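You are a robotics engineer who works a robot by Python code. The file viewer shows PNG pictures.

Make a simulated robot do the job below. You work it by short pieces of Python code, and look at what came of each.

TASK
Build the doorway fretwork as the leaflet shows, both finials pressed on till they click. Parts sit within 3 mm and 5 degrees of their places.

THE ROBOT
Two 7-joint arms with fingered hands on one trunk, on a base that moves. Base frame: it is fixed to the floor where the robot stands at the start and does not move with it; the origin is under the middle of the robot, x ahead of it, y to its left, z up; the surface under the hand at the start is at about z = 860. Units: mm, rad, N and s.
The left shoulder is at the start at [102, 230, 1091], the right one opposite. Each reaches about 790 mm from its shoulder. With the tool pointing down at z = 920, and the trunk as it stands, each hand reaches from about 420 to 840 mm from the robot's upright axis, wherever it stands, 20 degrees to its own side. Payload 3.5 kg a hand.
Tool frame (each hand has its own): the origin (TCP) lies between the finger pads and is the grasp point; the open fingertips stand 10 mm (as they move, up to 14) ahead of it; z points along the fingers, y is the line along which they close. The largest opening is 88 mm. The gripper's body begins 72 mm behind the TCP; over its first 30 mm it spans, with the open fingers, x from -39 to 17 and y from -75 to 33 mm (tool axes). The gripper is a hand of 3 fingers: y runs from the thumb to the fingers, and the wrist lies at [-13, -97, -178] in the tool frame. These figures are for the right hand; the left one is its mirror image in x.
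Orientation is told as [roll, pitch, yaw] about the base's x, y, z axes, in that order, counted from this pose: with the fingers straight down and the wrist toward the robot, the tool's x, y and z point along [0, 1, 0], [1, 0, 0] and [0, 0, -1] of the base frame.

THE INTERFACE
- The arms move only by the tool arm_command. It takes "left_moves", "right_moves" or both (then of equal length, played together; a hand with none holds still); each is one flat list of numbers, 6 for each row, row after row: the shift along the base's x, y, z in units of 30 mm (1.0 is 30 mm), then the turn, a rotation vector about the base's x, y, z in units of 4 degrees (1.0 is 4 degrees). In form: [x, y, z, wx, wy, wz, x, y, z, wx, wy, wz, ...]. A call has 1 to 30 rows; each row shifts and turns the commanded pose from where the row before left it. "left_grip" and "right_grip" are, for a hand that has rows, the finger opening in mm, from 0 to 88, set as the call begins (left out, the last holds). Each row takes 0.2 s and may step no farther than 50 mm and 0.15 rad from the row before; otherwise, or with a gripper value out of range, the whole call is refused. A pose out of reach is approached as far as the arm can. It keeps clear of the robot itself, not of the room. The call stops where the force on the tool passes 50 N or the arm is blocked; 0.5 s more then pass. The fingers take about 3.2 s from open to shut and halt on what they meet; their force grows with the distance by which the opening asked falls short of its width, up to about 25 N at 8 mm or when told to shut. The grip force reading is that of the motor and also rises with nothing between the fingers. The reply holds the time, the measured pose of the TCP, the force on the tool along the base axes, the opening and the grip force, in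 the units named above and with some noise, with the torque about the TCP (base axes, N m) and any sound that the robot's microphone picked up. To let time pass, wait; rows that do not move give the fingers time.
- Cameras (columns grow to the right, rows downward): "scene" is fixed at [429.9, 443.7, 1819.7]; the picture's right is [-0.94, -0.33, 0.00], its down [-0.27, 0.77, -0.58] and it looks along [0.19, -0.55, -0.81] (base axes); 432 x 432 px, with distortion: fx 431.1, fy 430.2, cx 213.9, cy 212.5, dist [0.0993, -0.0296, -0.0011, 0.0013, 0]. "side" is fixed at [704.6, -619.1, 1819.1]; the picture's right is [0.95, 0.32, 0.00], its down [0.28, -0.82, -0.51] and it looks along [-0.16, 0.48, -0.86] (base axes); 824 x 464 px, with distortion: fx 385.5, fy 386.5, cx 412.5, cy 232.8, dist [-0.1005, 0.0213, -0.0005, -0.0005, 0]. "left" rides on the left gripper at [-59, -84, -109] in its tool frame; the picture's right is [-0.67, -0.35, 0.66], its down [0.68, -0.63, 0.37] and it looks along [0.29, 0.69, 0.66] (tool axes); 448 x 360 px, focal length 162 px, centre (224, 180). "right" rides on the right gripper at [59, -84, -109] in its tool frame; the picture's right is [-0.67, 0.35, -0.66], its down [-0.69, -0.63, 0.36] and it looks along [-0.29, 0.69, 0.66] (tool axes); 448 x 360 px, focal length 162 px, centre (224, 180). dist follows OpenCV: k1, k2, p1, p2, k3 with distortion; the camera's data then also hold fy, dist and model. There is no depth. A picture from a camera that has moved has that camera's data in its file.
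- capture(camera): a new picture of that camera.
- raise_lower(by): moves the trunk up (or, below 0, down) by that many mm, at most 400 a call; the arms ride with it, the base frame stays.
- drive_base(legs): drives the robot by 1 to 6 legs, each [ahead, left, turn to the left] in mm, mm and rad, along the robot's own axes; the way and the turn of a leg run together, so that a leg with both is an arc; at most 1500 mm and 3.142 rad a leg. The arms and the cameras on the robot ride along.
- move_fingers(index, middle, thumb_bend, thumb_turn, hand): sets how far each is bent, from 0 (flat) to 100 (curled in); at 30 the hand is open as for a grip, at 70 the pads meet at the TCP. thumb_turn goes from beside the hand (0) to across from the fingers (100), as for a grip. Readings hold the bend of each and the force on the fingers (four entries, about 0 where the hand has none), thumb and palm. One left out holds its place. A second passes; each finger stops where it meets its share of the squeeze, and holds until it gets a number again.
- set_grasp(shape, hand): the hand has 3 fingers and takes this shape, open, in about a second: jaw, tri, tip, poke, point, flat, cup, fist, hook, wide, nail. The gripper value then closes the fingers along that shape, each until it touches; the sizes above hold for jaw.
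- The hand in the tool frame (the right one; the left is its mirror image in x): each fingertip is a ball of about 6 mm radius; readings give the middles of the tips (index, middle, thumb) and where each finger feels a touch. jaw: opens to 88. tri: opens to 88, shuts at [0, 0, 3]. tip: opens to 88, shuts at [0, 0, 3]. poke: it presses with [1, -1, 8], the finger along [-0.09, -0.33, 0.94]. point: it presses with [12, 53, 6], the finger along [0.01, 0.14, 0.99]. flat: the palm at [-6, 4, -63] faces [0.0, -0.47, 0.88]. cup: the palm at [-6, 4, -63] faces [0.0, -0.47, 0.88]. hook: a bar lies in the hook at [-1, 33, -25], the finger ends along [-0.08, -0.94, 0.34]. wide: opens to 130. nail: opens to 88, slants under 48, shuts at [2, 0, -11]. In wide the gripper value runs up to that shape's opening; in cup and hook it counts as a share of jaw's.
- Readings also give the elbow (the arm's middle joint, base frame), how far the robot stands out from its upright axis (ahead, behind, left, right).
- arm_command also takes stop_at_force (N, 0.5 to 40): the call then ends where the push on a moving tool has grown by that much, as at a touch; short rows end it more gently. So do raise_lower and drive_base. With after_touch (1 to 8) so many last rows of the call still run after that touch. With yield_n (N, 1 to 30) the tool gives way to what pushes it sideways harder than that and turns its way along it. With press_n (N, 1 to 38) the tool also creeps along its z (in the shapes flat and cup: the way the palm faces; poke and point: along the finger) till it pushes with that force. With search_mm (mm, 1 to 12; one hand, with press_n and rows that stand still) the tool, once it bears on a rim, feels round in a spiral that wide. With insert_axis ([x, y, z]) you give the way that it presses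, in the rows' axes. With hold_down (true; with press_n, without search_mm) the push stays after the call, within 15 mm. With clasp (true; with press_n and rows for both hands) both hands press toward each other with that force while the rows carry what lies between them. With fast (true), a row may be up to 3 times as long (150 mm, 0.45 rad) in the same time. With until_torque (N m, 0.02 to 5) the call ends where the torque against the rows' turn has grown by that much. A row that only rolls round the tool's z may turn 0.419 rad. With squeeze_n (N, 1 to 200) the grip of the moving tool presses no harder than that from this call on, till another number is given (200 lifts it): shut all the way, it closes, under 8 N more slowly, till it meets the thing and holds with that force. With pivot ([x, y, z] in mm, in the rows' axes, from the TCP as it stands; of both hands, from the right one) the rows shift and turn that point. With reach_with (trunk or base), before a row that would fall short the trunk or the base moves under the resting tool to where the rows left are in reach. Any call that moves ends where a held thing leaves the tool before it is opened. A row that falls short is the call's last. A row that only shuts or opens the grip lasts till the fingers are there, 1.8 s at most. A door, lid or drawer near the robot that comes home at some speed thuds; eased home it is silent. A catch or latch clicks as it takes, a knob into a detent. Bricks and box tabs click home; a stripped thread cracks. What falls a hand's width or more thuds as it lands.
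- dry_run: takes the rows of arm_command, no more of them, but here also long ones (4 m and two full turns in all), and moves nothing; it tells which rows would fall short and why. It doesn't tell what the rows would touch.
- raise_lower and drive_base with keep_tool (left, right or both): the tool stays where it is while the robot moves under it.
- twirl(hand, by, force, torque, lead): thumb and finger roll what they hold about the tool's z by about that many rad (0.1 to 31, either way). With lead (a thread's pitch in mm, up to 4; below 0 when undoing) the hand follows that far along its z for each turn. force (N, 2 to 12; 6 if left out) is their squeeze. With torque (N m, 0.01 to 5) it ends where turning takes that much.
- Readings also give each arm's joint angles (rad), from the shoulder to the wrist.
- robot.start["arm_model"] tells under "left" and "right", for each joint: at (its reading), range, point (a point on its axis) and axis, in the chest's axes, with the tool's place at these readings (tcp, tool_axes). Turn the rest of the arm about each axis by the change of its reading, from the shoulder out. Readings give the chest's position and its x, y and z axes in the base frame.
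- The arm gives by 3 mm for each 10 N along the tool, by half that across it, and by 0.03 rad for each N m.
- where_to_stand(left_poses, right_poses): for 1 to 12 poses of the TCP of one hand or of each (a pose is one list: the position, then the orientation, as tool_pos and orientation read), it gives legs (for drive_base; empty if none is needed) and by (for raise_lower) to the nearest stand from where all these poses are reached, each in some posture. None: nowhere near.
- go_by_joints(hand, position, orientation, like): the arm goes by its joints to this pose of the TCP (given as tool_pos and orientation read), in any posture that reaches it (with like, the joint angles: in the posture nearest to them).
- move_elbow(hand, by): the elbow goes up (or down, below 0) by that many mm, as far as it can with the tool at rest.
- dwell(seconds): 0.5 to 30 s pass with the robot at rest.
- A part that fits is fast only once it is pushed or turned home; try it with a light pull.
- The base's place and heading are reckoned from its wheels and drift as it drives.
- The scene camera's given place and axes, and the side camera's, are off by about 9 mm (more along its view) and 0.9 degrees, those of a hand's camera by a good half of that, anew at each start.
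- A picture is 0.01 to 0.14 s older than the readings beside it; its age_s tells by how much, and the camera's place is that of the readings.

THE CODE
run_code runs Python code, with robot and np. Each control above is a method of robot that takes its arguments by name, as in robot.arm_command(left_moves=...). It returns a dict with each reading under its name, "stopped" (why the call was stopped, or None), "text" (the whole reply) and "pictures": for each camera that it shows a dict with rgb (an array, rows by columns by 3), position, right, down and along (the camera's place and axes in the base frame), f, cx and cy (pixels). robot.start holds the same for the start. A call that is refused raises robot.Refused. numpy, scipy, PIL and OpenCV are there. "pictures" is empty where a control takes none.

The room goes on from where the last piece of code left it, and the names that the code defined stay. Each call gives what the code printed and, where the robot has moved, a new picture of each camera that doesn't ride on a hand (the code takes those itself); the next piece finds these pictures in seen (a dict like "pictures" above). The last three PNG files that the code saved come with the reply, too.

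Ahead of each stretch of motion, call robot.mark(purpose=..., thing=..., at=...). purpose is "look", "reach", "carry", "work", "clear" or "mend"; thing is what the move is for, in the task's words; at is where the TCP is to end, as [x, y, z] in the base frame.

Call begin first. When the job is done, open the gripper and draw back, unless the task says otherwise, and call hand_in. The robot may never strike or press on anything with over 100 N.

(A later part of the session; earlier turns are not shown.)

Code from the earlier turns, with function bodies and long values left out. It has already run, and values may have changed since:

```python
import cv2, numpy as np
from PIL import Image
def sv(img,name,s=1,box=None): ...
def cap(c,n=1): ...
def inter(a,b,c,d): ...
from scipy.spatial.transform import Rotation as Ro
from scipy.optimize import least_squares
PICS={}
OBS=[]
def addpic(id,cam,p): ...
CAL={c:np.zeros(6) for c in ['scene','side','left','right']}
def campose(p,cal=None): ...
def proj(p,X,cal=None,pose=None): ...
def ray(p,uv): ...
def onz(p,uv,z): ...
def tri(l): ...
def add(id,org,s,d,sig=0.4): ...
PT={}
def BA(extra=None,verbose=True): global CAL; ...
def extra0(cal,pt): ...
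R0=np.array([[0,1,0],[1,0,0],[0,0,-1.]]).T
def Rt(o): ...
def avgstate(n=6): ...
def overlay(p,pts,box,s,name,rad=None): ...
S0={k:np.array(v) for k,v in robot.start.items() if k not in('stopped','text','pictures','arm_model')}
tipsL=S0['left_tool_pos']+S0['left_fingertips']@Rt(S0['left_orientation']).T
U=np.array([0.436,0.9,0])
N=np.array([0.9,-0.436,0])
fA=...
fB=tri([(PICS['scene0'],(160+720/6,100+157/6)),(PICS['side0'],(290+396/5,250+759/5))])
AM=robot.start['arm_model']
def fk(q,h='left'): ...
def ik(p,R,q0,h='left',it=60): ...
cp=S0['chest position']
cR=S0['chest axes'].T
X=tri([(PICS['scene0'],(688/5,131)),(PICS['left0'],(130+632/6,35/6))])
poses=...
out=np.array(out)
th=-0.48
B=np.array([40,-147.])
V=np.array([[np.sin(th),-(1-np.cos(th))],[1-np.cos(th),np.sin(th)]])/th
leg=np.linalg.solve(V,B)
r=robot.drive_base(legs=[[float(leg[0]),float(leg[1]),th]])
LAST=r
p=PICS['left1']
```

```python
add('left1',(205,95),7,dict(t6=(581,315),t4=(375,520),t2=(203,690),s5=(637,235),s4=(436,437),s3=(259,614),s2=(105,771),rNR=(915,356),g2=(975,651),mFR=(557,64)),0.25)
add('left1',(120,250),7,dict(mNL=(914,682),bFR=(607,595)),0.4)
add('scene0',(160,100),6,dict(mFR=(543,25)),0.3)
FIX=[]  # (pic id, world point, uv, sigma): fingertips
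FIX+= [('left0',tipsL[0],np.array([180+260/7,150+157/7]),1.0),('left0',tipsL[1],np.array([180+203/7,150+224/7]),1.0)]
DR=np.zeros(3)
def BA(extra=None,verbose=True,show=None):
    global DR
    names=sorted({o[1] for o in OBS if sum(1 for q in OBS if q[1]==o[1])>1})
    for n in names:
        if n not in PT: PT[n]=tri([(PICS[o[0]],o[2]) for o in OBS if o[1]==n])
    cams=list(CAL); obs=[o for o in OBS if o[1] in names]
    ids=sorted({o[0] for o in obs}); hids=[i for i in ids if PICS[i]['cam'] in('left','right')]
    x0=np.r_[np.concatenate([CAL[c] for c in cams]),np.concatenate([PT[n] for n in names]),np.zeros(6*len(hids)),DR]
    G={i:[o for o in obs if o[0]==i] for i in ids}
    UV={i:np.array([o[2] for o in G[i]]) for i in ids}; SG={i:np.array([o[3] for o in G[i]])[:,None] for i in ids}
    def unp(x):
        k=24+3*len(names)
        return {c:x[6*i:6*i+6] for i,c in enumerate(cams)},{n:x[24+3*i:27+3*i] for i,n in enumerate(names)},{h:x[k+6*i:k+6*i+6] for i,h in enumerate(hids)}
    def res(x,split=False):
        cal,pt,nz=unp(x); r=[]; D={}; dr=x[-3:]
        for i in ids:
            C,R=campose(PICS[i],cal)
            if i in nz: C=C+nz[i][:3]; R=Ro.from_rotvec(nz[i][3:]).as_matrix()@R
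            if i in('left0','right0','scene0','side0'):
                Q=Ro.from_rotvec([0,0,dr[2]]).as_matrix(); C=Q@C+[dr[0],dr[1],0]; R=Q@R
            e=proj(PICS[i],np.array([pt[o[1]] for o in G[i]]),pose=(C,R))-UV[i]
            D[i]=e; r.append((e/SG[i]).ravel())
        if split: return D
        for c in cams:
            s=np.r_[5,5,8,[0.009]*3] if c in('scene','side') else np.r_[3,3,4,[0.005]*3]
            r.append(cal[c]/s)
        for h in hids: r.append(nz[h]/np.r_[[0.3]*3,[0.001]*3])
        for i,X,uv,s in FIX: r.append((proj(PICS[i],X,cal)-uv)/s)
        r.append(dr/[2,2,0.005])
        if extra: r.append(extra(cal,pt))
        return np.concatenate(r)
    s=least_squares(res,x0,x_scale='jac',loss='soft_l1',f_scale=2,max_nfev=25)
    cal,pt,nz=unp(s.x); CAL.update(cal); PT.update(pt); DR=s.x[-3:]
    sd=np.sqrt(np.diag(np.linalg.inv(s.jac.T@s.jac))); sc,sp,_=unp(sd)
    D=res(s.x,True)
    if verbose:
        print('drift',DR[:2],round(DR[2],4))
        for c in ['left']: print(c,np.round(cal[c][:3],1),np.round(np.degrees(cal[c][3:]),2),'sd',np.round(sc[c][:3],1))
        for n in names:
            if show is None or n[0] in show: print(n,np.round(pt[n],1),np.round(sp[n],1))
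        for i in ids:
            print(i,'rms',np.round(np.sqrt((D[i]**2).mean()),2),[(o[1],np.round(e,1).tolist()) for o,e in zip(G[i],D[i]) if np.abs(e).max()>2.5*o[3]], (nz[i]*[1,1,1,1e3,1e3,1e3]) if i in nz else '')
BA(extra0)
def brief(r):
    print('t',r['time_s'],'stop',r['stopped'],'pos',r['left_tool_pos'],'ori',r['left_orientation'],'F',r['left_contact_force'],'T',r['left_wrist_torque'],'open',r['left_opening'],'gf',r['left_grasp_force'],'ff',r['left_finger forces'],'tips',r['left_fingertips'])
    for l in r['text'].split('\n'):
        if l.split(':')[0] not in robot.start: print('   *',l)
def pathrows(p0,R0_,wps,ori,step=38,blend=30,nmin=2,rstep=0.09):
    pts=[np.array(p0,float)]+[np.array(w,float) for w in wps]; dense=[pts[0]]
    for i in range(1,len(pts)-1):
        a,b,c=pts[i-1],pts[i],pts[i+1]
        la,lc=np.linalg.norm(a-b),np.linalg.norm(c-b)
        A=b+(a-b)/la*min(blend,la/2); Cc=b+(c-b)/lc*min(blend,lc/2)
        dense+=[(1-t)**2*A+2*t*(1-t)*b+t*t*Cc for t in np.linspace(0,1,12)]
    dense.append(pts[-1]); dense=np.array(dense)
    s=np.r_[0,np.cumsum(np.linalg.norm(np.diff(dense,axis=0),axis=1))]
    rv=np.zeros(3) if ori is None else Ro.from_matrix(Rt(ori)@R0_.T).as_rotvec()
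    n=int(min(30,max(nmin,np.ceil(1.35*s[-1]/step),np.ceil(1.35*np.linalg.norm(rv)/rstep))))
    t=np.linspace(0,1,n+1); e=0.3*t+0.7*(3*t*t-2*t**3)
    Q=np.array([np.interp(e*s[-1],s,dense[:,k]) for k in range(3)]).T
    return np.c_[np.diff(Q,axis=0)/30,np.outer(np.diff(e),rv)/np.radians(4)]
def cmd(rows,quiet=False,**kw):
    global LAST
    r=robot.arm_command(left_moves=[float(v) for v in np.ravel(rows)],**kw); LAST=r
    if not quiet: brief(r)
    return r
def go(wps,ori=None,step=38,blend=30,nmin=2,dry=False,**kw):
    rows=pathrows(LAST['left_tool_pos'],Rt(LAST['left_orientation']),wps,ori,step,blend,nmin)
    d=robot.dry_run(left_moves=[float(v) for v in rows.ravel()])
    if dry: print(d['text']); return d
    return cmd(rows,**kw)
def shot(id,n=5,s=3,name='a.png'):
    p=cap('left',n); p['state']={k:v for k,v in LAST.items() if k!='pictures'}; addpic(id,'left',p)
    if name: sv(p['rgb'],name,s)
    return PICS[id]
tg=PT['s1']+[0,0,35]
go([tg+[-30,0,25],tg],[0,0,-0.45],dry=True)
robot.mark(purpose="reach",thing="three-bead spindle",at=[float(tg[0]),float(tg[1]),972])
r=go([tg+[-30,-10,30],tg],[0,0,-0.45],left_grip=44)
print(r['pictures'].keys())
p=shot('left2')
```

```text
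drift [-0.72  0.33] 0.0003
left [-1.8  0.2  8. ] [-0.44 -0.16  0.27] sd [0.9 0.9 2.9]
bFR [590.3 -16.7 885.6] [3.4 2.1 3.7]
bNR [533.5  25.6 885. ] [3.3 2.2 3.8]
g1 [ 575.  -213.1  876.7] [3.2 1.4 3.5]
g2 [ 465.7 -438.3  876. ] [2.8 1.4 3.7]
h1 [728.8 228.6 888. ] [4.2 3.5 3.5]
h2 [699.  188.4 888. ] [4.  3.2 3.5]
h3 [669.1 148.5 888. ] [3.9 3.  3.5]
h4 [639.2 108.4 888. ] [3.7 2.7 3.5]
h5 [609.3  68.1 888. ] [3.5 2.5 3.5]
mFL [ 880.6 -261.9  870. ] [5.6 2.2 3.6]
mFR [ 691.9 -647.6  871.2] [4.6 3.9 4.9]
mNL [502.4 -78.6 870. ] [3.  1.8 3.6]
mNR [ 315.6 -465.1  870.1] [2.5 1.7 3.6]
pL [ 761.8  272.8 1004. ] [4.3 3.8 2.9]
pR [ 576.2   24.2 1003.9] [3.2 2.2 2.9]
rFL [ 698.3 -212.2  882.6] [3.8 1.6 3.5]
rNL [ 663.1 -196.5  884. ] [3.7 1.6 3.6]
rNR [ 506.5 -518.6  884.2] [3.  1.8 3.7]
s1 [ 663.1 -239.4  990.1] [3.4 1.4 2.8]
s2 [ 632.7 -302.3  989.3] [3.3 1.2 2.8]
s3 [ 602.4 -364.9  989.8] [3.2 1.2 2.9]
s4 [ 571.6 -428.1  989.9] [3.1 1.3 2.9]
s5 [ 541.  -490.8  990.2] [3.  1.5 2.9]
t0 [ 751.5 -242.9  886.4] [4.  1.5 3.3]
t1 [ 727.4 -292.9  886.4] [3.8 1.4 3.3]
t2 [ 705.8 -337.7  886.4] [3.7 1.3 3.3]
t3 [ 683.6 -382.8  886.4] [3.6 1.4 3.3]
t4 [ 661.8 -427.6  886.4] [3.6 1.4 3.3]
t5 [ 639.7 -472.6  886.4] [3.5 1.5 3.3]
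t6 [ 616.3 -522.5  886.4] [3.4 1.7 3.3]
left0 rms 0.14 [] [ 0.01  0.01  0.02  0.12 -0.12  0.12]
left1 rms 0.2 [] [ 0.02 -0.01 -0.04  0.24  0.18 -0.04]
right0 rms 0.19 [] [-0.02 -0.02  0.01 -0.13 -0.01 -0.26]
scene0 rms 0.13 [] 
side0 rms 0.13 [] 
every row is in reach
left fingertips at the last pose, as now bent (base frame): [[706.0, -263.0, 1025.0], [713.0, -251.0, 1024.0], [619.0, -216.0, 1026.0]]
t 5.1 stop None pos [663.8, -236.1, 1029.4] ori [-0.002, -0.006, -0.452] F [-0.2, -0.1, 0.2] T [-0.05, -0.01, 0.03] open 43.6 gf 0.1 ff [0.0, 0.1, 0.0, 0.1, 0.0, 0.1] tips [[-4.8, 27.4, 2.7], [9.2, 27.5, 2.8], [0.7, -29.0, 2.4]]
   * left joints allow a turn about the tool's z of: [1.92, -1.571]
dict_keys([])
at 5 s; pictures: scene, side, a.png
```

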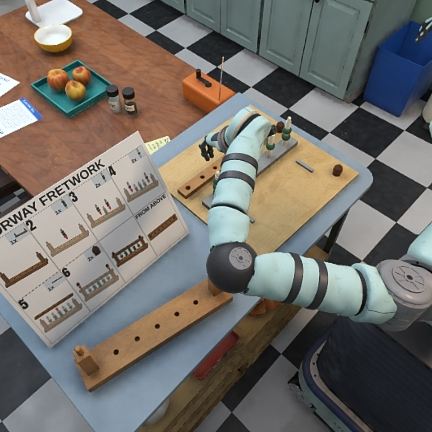

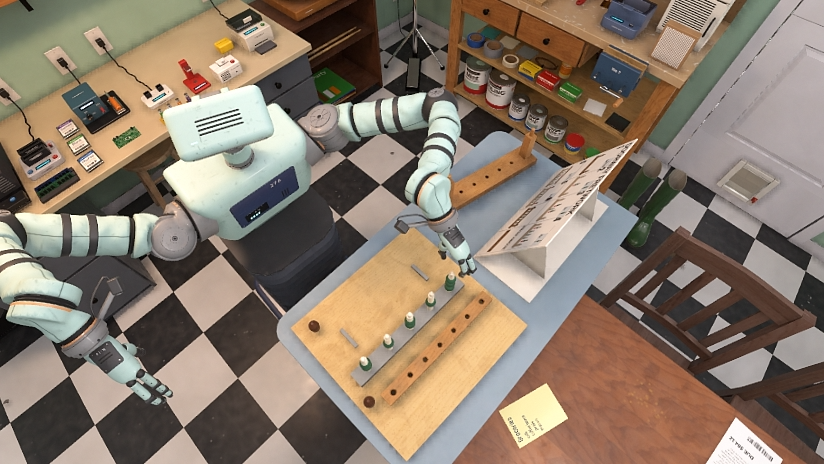

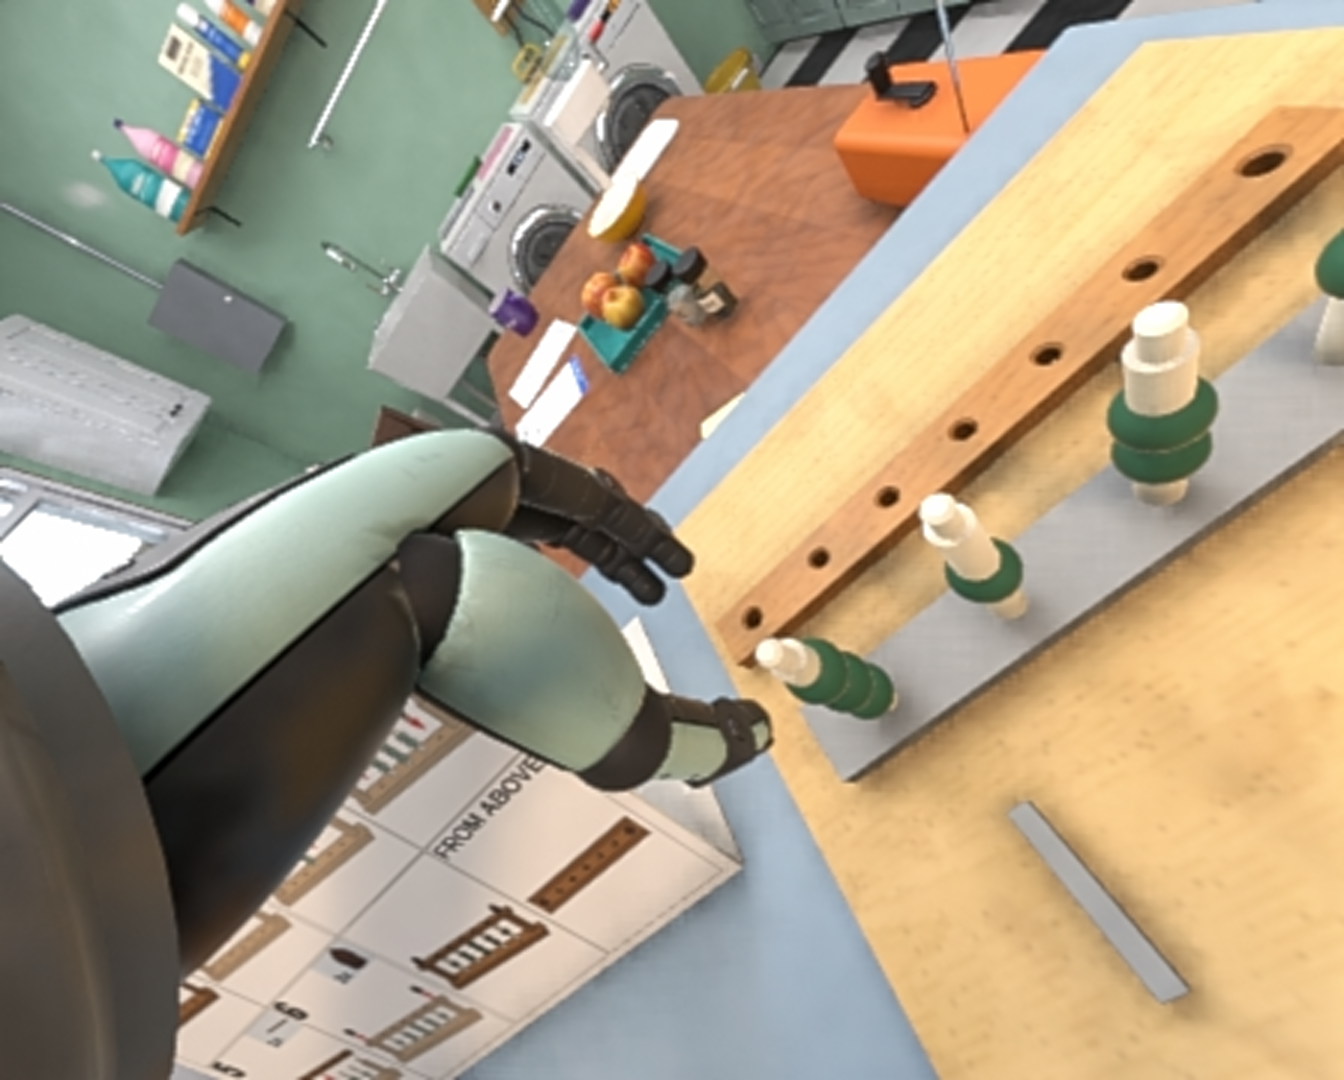

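```python
def nomR(p):
    R=np.array([p['right'],p['down'],p['along']]).T; U_,_,Vt=np.linalg.svd(R); return U_@Vt
Rtc=Rt(S0['left_orientation']).T@nomR(PICS['left0']); ptc=Rt(S0['left_orientation']).T@(PICS['left0']['position']-S0['left_tool_pos'])
R1=Rt([0.001,0.004,-0.469]); print(ptc,R1.T@(PICS['left1']['position']-[472.3,-323.1,1127.4]),Ro.from_matrix(Rtc.T@R1.T@nomR(PICS['left1'])).as_rotvec()*1e3)
def toolpose(p):
    R=nomR(p)@Rtc.T; return p['position']-R@ptc,R
def ori(R): return Ro.from_matrix(R@R0.T).as_euler('xyz')
t,R=toolpose(PICS['left2']); print(t,ori(R).tolist())
p=shot('left2',8,name=None); t,R=toolpose(p); print(t,ori(R).tolist())
print(LAST['text'])
tips=t+np.array(LAST['left_fingertips'])@R.T
overlay(p,[PT[k] for k in PT if k[0] in 'stgrm'],(200,140,360,280),8,'a.png')
overlay(p,[PT[k] for k in PT if k[0] in 'stgrm'],(300,0,448,180),7,'b.png')
overlay(p,tips,(190,160,280,270),10,'c.png',6)
```

```text
[ -59.09  -84.87 -109.79] [ -57.98  -82.78 -111.23] [-1.85 -4.67 -2.27]
[ 663.28 -235.83 1028.41] [0.0013118479751199896, -0.0037763410141682385, -0.45159988513340654]
[ 663.28 -235.83 1028.41] [0.0013118479751199896, -0.0037763410141682385, -0.45159988513340654]
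time_s: 5.1
left_tool_pos: [663.8, -236.1, 1029.4]
left_orientation: [-0.002, -0.006, -0.452]
left_contact_force: [-0.2, -0.1, 0.2]
left_wrist_torque: [-0.05, -0.01, 0.03]
left_opening: 43.6
left_grasp_force: 0.1
left_shape: jaw
left_bend: [50.0, 50.0, 51.0, 100.0]
left_finger forces: [0.0, 0.1, 0.0, 0.1, 0.0, 0.1]
left_fingertips: [[-4.8, 27.4, 2.7], [9.2, 27.5, 2.8], [0.7, -29.0, 2.4]]
left_joint angles: [1.841, 1.251, -1.208, 1.803, 1.794, -1.621, 1.515]
left_elbow: [521.6, 97.5, 1161.8]
right_tool_pos: [237.4, -667.7, 1151.0]
right_orientation: [0.002, 0.001, -0.47]
right_contact_force: [0.2, -0.1, 0.3]
right_wrist_torque: [0.01, -0.01, 0.01]
right_opening: 87.6
right_grasp_force: 0.1
right_shape: jaw
right_bend: [30.0, 30.0, 30.0, 97.0]
right_finger forces: [0.0, 0.0, 0.0, 0.0, 0.1, 0.0]
right_fingertips: [[5.2, 49.1, 1.8], [-9.9, 49.6, 2.7], [0.1, -50.0, 1.1]]
right_joint angles: [0.948, 2.428, -0.335, 1.979, 2.585, -1.29, 0.703]
right_elbow: [-131.7, -569.3, 1269.1]
left joints allow a turn about the tool's z of: [1.92, -1.571]
trunk travel left (down, up): [-153.0, 301.0]
robot x, y, heading: [44.6, -146.1, -0.469]
stands out: [651.0, 265.0, 499.0, 529.0]
chest position: [82.3, -166.2, 1071.0]
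chest axes: [[0.866, -0.4388, -0.2398], [0.4521, 0.892, 0.0004], [0.2137, -0.1087, 0.9708]]
at 5 s; pictures: a.png, b.png, c.png
```

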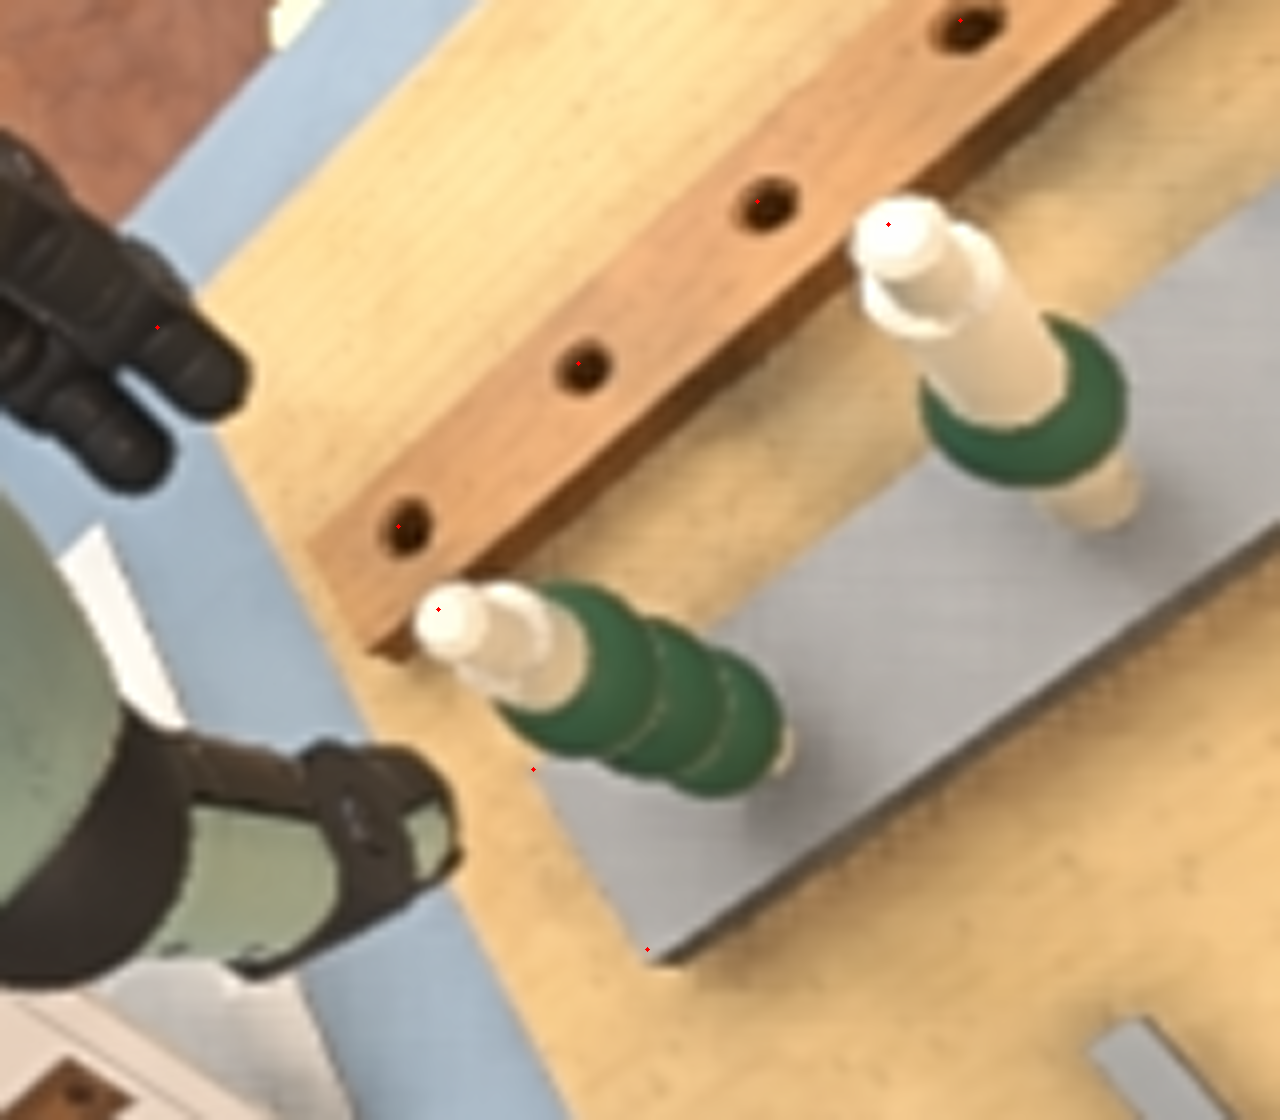

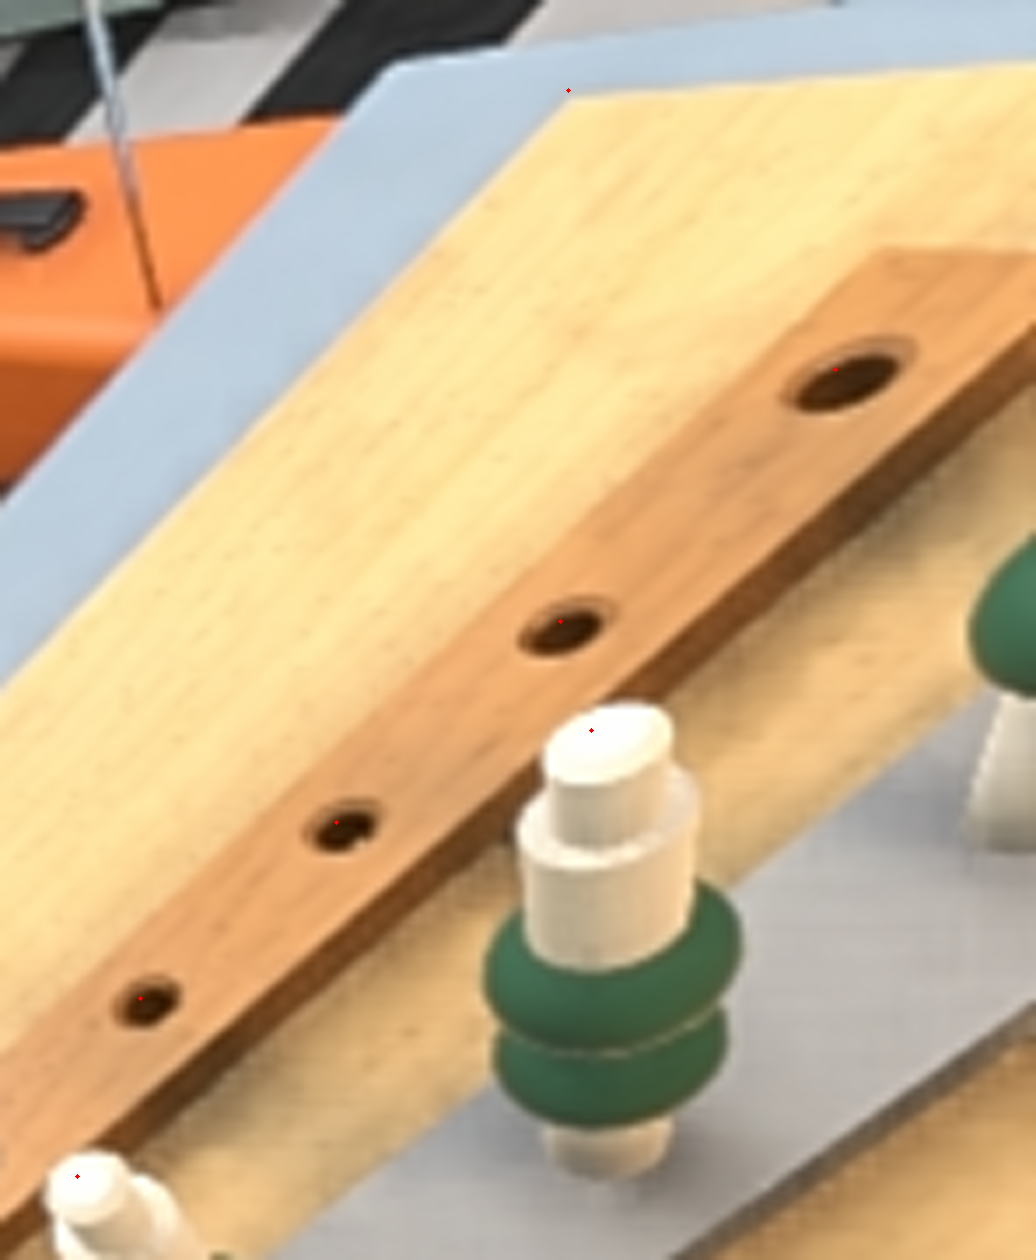

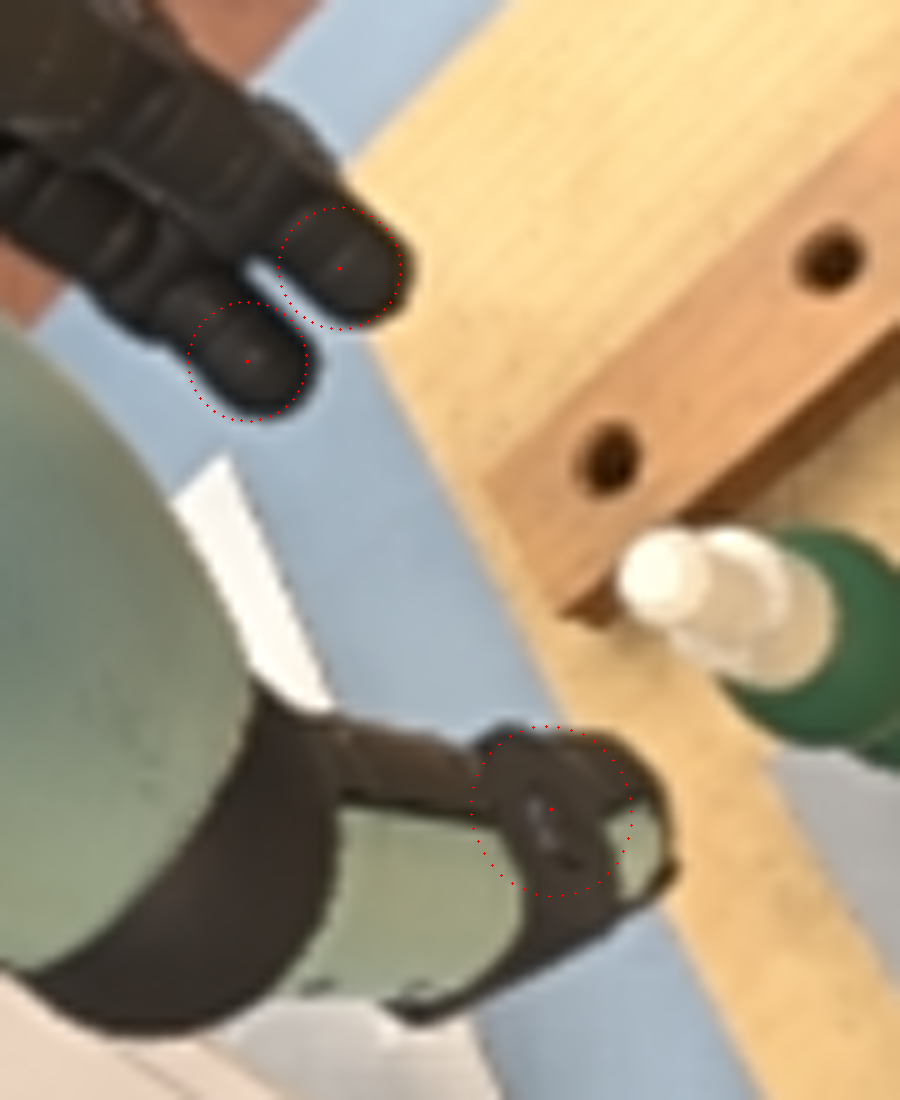

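```python
print(robot.dry_run(left_moves=[0,0,0,0,0,0]))
r=robot.dwell(seconds=0.5); LAST=r; brief(r); print(r['left_joint angles'],r['right_tool_pos'],r['right_orientation'])
p=cap('left',1); t,R=toolpose(p); print(t,ori(R).tolist())
p=cap('right',1); print(Rt(r['right_orientation']).T@(p['position']-r['right_tool_pos']), Rt(S0['right_orientation']).T@(PICS['right0']['position']-S0['right_tool_pos']))
add('left2',(200,140),8,dict(t0=(406,526),t1=(584,366),t2=(766,205),t3=(969,27),s1=(446,622),s2=(899,237),rNL=(652,961)),0.25)
add('left2',(300,0),7,dict(t4=(343,826),t5=(567,626),t6=(850,375),s3=(608,742),mFR=(570,97)),0.3)
add('left2',(0,0),3,dict(g1=inter((1010,814),(1188,992),(1028,801),(1164,1002))),0.4)
t,R=toolpose(PICS['left2']); tips=t+np.array(LAST['left_fingertips'])@R.T
FIX+= [('left2',tips[0],np.array([190+35.0,160+26.8]),1.0),('left2',tips[1],np.array([190+25.7,160+35.9]),1.0)]
BA(extra0)
```

```text
{'stopped': None, 'text': 'every row is in reach\nleft fingertips at the last pose, as now bent (base frame): [[687.0, -254.0, 1024.0], [693.0, -242.0, 1024.0], [638.0, -225.0, 1025.0]]', 'every row is in reach': '', 'left fingertips at the last pose, as now bent (base frame)': [[687.0, -254.0, 1024.0], [693.0, -242.0, 1024.0], [638.0, -225.0, 1025.0]], 'pictures': {}}
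t 5.6 stop None pos [663.8, -236.1, 1029.4] ori [-0.002, -0.004, -0.452] F [0.0, 0.2, 0.5] T [-0.04, 0.04, 0.02] open 43.6 gf 0.1 ff [0.1, 0.0, 0.1, 0.0, 0.1, 0.0] tips [[-4.8, 27.4, 2.7], [9.2, 27.5, 2.8], [0.7, -29.0, 2.4]]
   * left_mean force: [0.06, -0.04, -0.12]
   * right_mean force: [0.06, 0.27, -0.15]
[1.841, 1.25, -1.208, 1.801, 1.794, -1.621, 1.515] [237.4, -667.7, 1151.0] [0.002, 0.001, -0.47]
[ 663.25 -235.91 1028.38] [0.0013371929282516293, -0.0034715640258089486, -0.4516561269979176]
[  60.56  -83.59 -109.1 ] [  58.44  -83.87 -110.4 ]
drift [-1.09  0.64] -0.0006
left [-2.6 -0.4  7.7] [-0.66 -0.04  0.27] sd [0.6 0.6 2.6]
bFR [588.5 -16.4 886.5] [2.5 1.3 2.8]
bNR [531.9  25.7 885.9] [2.5 1.3 2.8]
g1 [ 572.9 -212.2  877.8] [2.2 0.8 2.4]
g2 [ 464.6 -437.4  876.7] [2.1 1.1 2.7]
h1 [726.6 228.4 888.5] [3.  1.8 2.5]
h2 [696.9 188.3 888.6] [2.9 1.7 2.5]
h3 [667.1 148.5 888.5] [2.7 1.5 2.5]
h4 [637.3 108.4 888.6] [2.6 1.4 2.5]
h5 [607.5  68.2 888.6] [2.5 1.3 2.5]
mFL [ 877.1 -260.5  870.9] [3.9 1.6 2.6]
mFR [ 692.1 -647.2  869.4] [2.6 2.5 2.9]
mNL [500.7 -78.2 871. ] [2.3 1.2 2.6]
mNR [ 314.6 -464.1  871. ] [2.1 1.4 2.6]
pL [ 759.7  272.5 1004.5] [3.1 2.  2.3]
pR [ 574.8   24.3 1004.5] [2.4 1.3 2.2]
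rFL [ 696.5 -211.5  882.9] [2.5 1.  2.5]
rNL [ 661.  -195.2  885.3] [2.4 0.9 2.4]
rNR [ 505.4 -517.4  884.8] [2.2 1.2 2.6]
s1 [ 661.6 -238.4  990.6] [2.3 0.7 2.1]
s2 [ 631.5 -301.3  989.7] [2.2 0.7 2.1]
s3 [ 601.1 -363.8  989.9] [2.1 0.8 2.1]
s4 [ 570.5 -427.1  990.3] [2.2 0.9 2.2]
s5 [ 540.1 -489.7  990.7] [2.2 1.  2.2]
t0 [ 749.7 -242.4  886.5] [2.5 0.8 2.2]
t1 [ 725.8 -292.1  886.6] [2.4 0.8 2.2]
t2 [ 704.  -336.8  886.6] [2.3 0.8 2.2]
t3 [ 681.9 -381.7  886.5] [2.3 0.8 2.2]
t4 [ 660.4 -426.4  886.5] [2.3 0.9 2.2]
t5 [ 638.5 -471.3  886.5] [2.2 1.  2.2]
t6 [ 614.7 -521.   886.5] [2.2 1.1 2.2]
left0 rms 0.12 [] [-0.01  0.01 -0.01  0.35 -0.07 -0.09]
left1 rms 0.19 [] [-0.09  0.03 -0.15  0.37  0.76 -0.2 ]
left2 rms 0.15 [] [ 0.11 -0.05  0.15 -0.33 -0.38  0.4 ]
right0 rms 0.21 [] [-0.02 -0.01  0.01 -0.12  0.04 -0.21]
scene0 rms 0.15 [] 
side0 rms 0.15 []
at 6 s; pictures: scene, side
```

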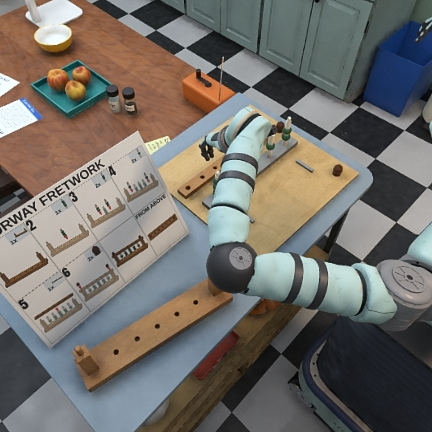

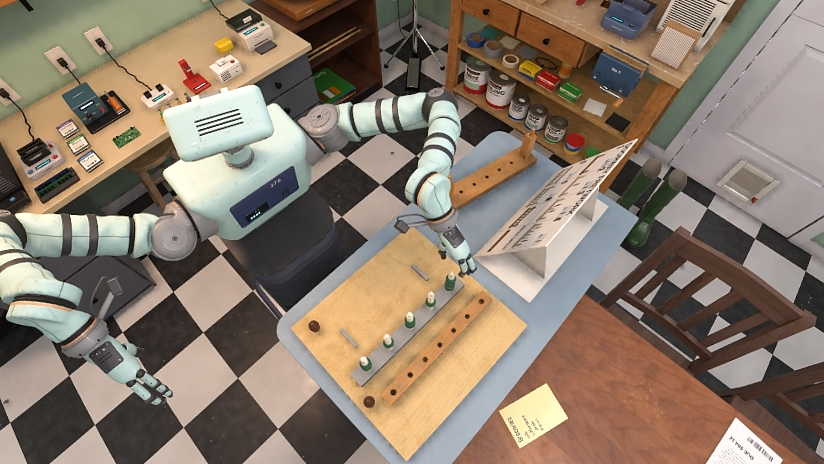

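```python
def circ(c,r,ax=(0,0,1),n=60):
    ax=np.array(ax,float); ax/=np.linalg.norm(ax); a=np.cross(ax,[1,0,0]); a/=np.linalg.norm(a); b=np.cross(ax,a)
    t=np.linspace(0,2*np.pi,n,endpoint=False)[:,None]
    return np.array(c)+r*(a*np.cos(t)+b*np.sin(t))
def ov(p,sets,box,s,name=None,pose=None):
    x0,y0,x1,y1=[int(v) for v in box]; im=cv2.resize(np.ascontiguousarray(p['rgb'][y0:y1,x0:x1]),None,fx=s,fy=s,interpolation=cv2.INTER_CUBIC)
    im=np.clip(im,0,255).astype(np.uint8).copy()
    cols=[(255,0,0),(0,0,255),(255,0,255)]
    for k,S in enumerate(sets):
        for w in (proj(p,np.atleast_2d(S),pose=pose)-[x0,y0])*s:
            if np.all(np.abs(w)<1e4): cv2.circle(im,(int(w[0]),int(w[1])),1,cols[k%3],-1)
    if name: Image.fromarray(im).save(name)
    return im
def spm(top,nb,ax=(0,0,1)):
    ax=np.array(ax,float); top=np.array(top)
    L=[(0,5),(14,5),(14,8),(104,8)]+[(59+d,14) for d in {1:[0],2:[-12,12],3:[-24,0,24]}[nb]]
    return [circ(top-ax*h,r,ax,40) for h,r in L]
p=PICS['left2']
ov(p,spm(PT['s1'],3)+spm(PT['s2'],1),(245,155,355,250),11,'a.png')
ov(p,spm(PT['s3'],2),(355,90,420,180),11,'b.png')
ov(PICS['left0'],spm(PT['s1'],3)+spm(PT['s2'],1),(325,0,420,100),11,'c.png')
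```

```text
at 6 s; pictures: a.png, b.png, c.png
```

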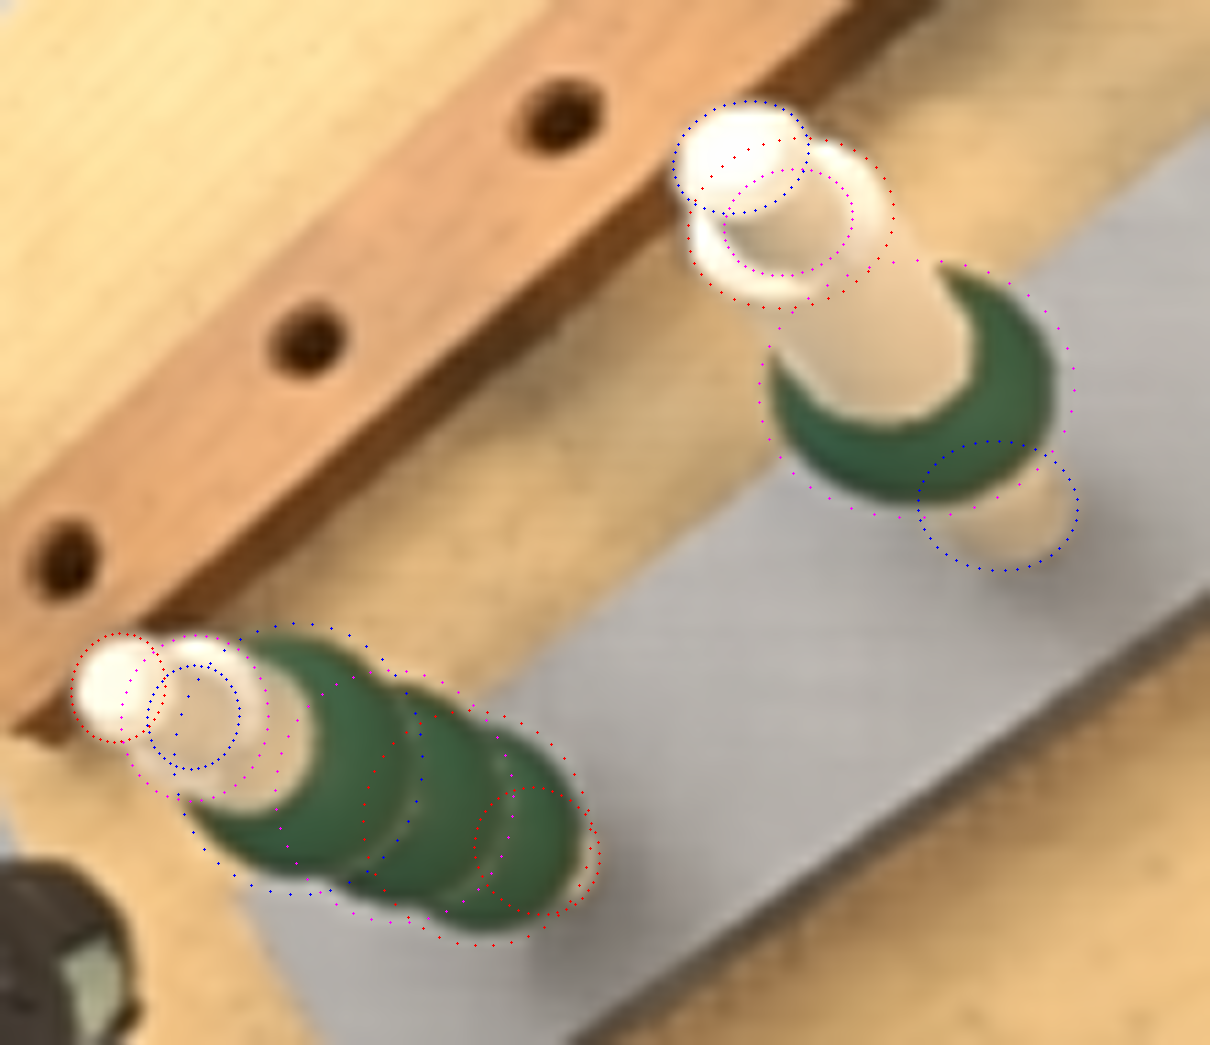

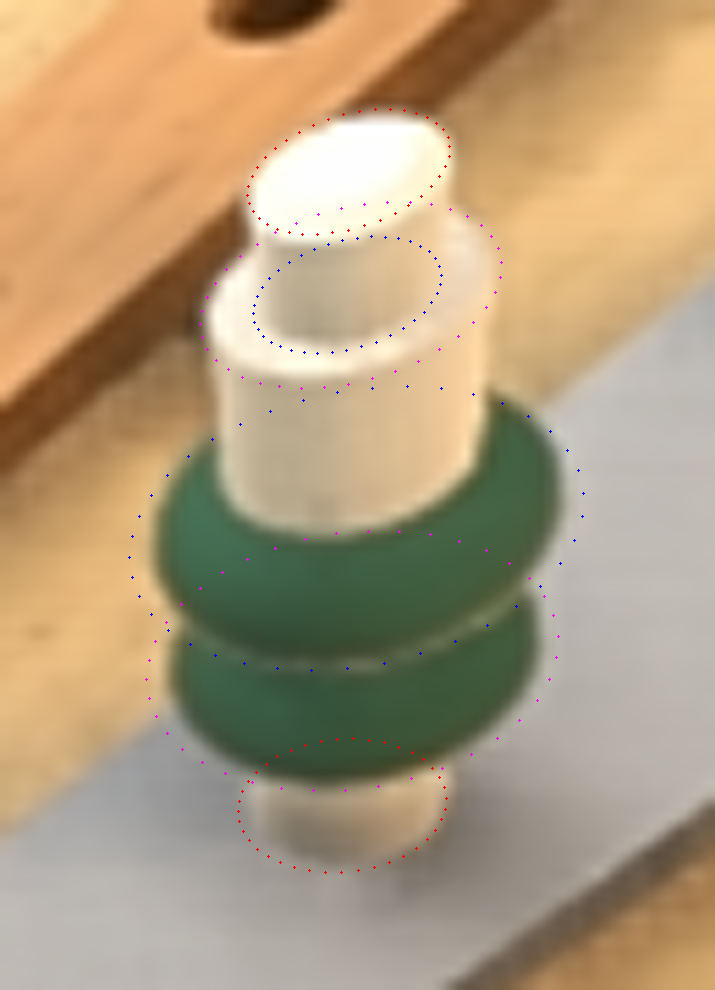

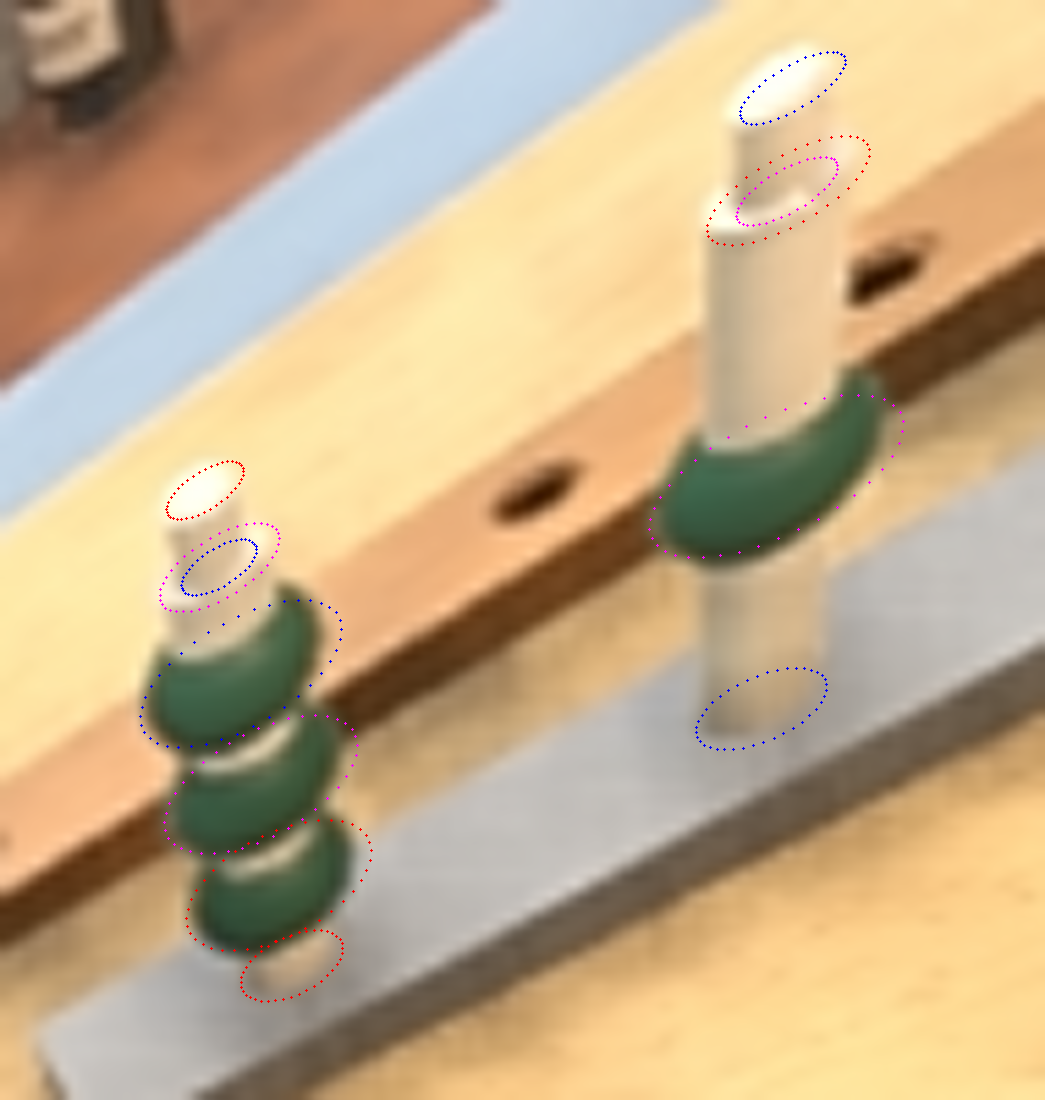

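```python
Rtc=R0.T@nomR(PICS['left0']); ptc=np.array([-59,-84,-109.4])
def t2w(p,x):
    t,R=toolpose(p); return t+np.array(x)@R.T
tt={'left0':S0['left_fingertips'],'left2':np.array(LAST['left_fingertips'])}
FIX=[(i,t2w(PICS[i],tt[i][k%2]),uv,s) for k,(i,X,uv,s) in enumerate(FIX)]
BA(extra0,show='s')
def cur():
    return toolpose(robot.capture(camera='left')['pictures']['left'])
def go(wps,o=None,step=38,blend=30,nmin=2,dry=False,**kw):
    t,R=cur()
    rows=pathrows(t,R,wps,o,step,blend,nmin)
    d=robot.dry_run(left_moves=[float(v) for v in rows.ravel()])
    if dry or 'every row is in reach' not in d['text']:
        print(d['text'])
        if dry: return d
        raise RuntimeError('not in reach')
    r=cmd(rows,**kw); t,R=cur(); print('   cam-derived',t,np.round(ori(R),4).tolist(),'aim',np.array(wps[-1]))
    return r
o=[0,0,-0.45]
tg=PT['s1']-Rt(o)@np.array([2,0.2,-16.5])
r=go([tg+[0,0,26],tg],o,step=16,blend=10,left_grip=30)
p=shot('left3',name=None)
ov(p,spm(PT['s1'],3)+[t2w(p,LAST['left_fingertips'])],(195,165,300,265),10,'a.png')
sv(p['rgb'],'b.png',3)
```

```text
drift [-1.17  0.68] -0.0006
left [-2.3 -0.4  7.7] [-0.66 -0.04  0.27] sd [0.6 0.6 2.6]
s1 [ 661.4 -238.5  990.4] [2.3 0.7 2.1]
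s2 [ 631.3 -301.4  989.5] [2.2 0.7 2.1]
s3 [ 600.9 -364.   989.7] [2.1 0.8 2.1]
s4 [ 570.3 -427.2  990.1] [2.2 0.9 2.2]
s5 [ 539.9 -489.8  990.5] [2.1 1.  2.2]
left0 rms 0.12 [] [-0.01  0.02 -0.01  0.36 -0.06 -0.09]
left1 rms 0.19 [] [-0.09  0.03 -0.15  0.36  0.75 -0.2 ]
left2 rms 0.15 [] [ 0.11 -0.05  0.15 -0.34 -0.38  0.4 ]
right0 rms 0.21 [] [-0.02 -0.01  0.01 -0.12  0.04 -0.21]
scene0 rms 0.15 [] 
side0 rms 0.15 [] 
t 7.1 stop None pos [661.0, -240.6, 971.7] ori [0.009, 0.002, -0.444] F [0.5, 0.4, 0.0] T [-0.02, 0.0, -0.02] open 28.3 gf 0.0 ff [0.0, 0.0, 0.0, 0.0, 0.0, 0.0] tips [[-5.0, 21.1, 4.7], [8.8, 21.1, 3.5], [-0.2, -22.1, 2.8]]
   * left joints allow a turn about the tool's z of: [2.094, -1.745]
   cam-derived [ 660.65 -239.56  971.31] [0.0063, 0.0032, -0.4422] aim [ 660.36 -240.25  973.86]
at 7 s; pictures: scene, side, a.png, b.png
```

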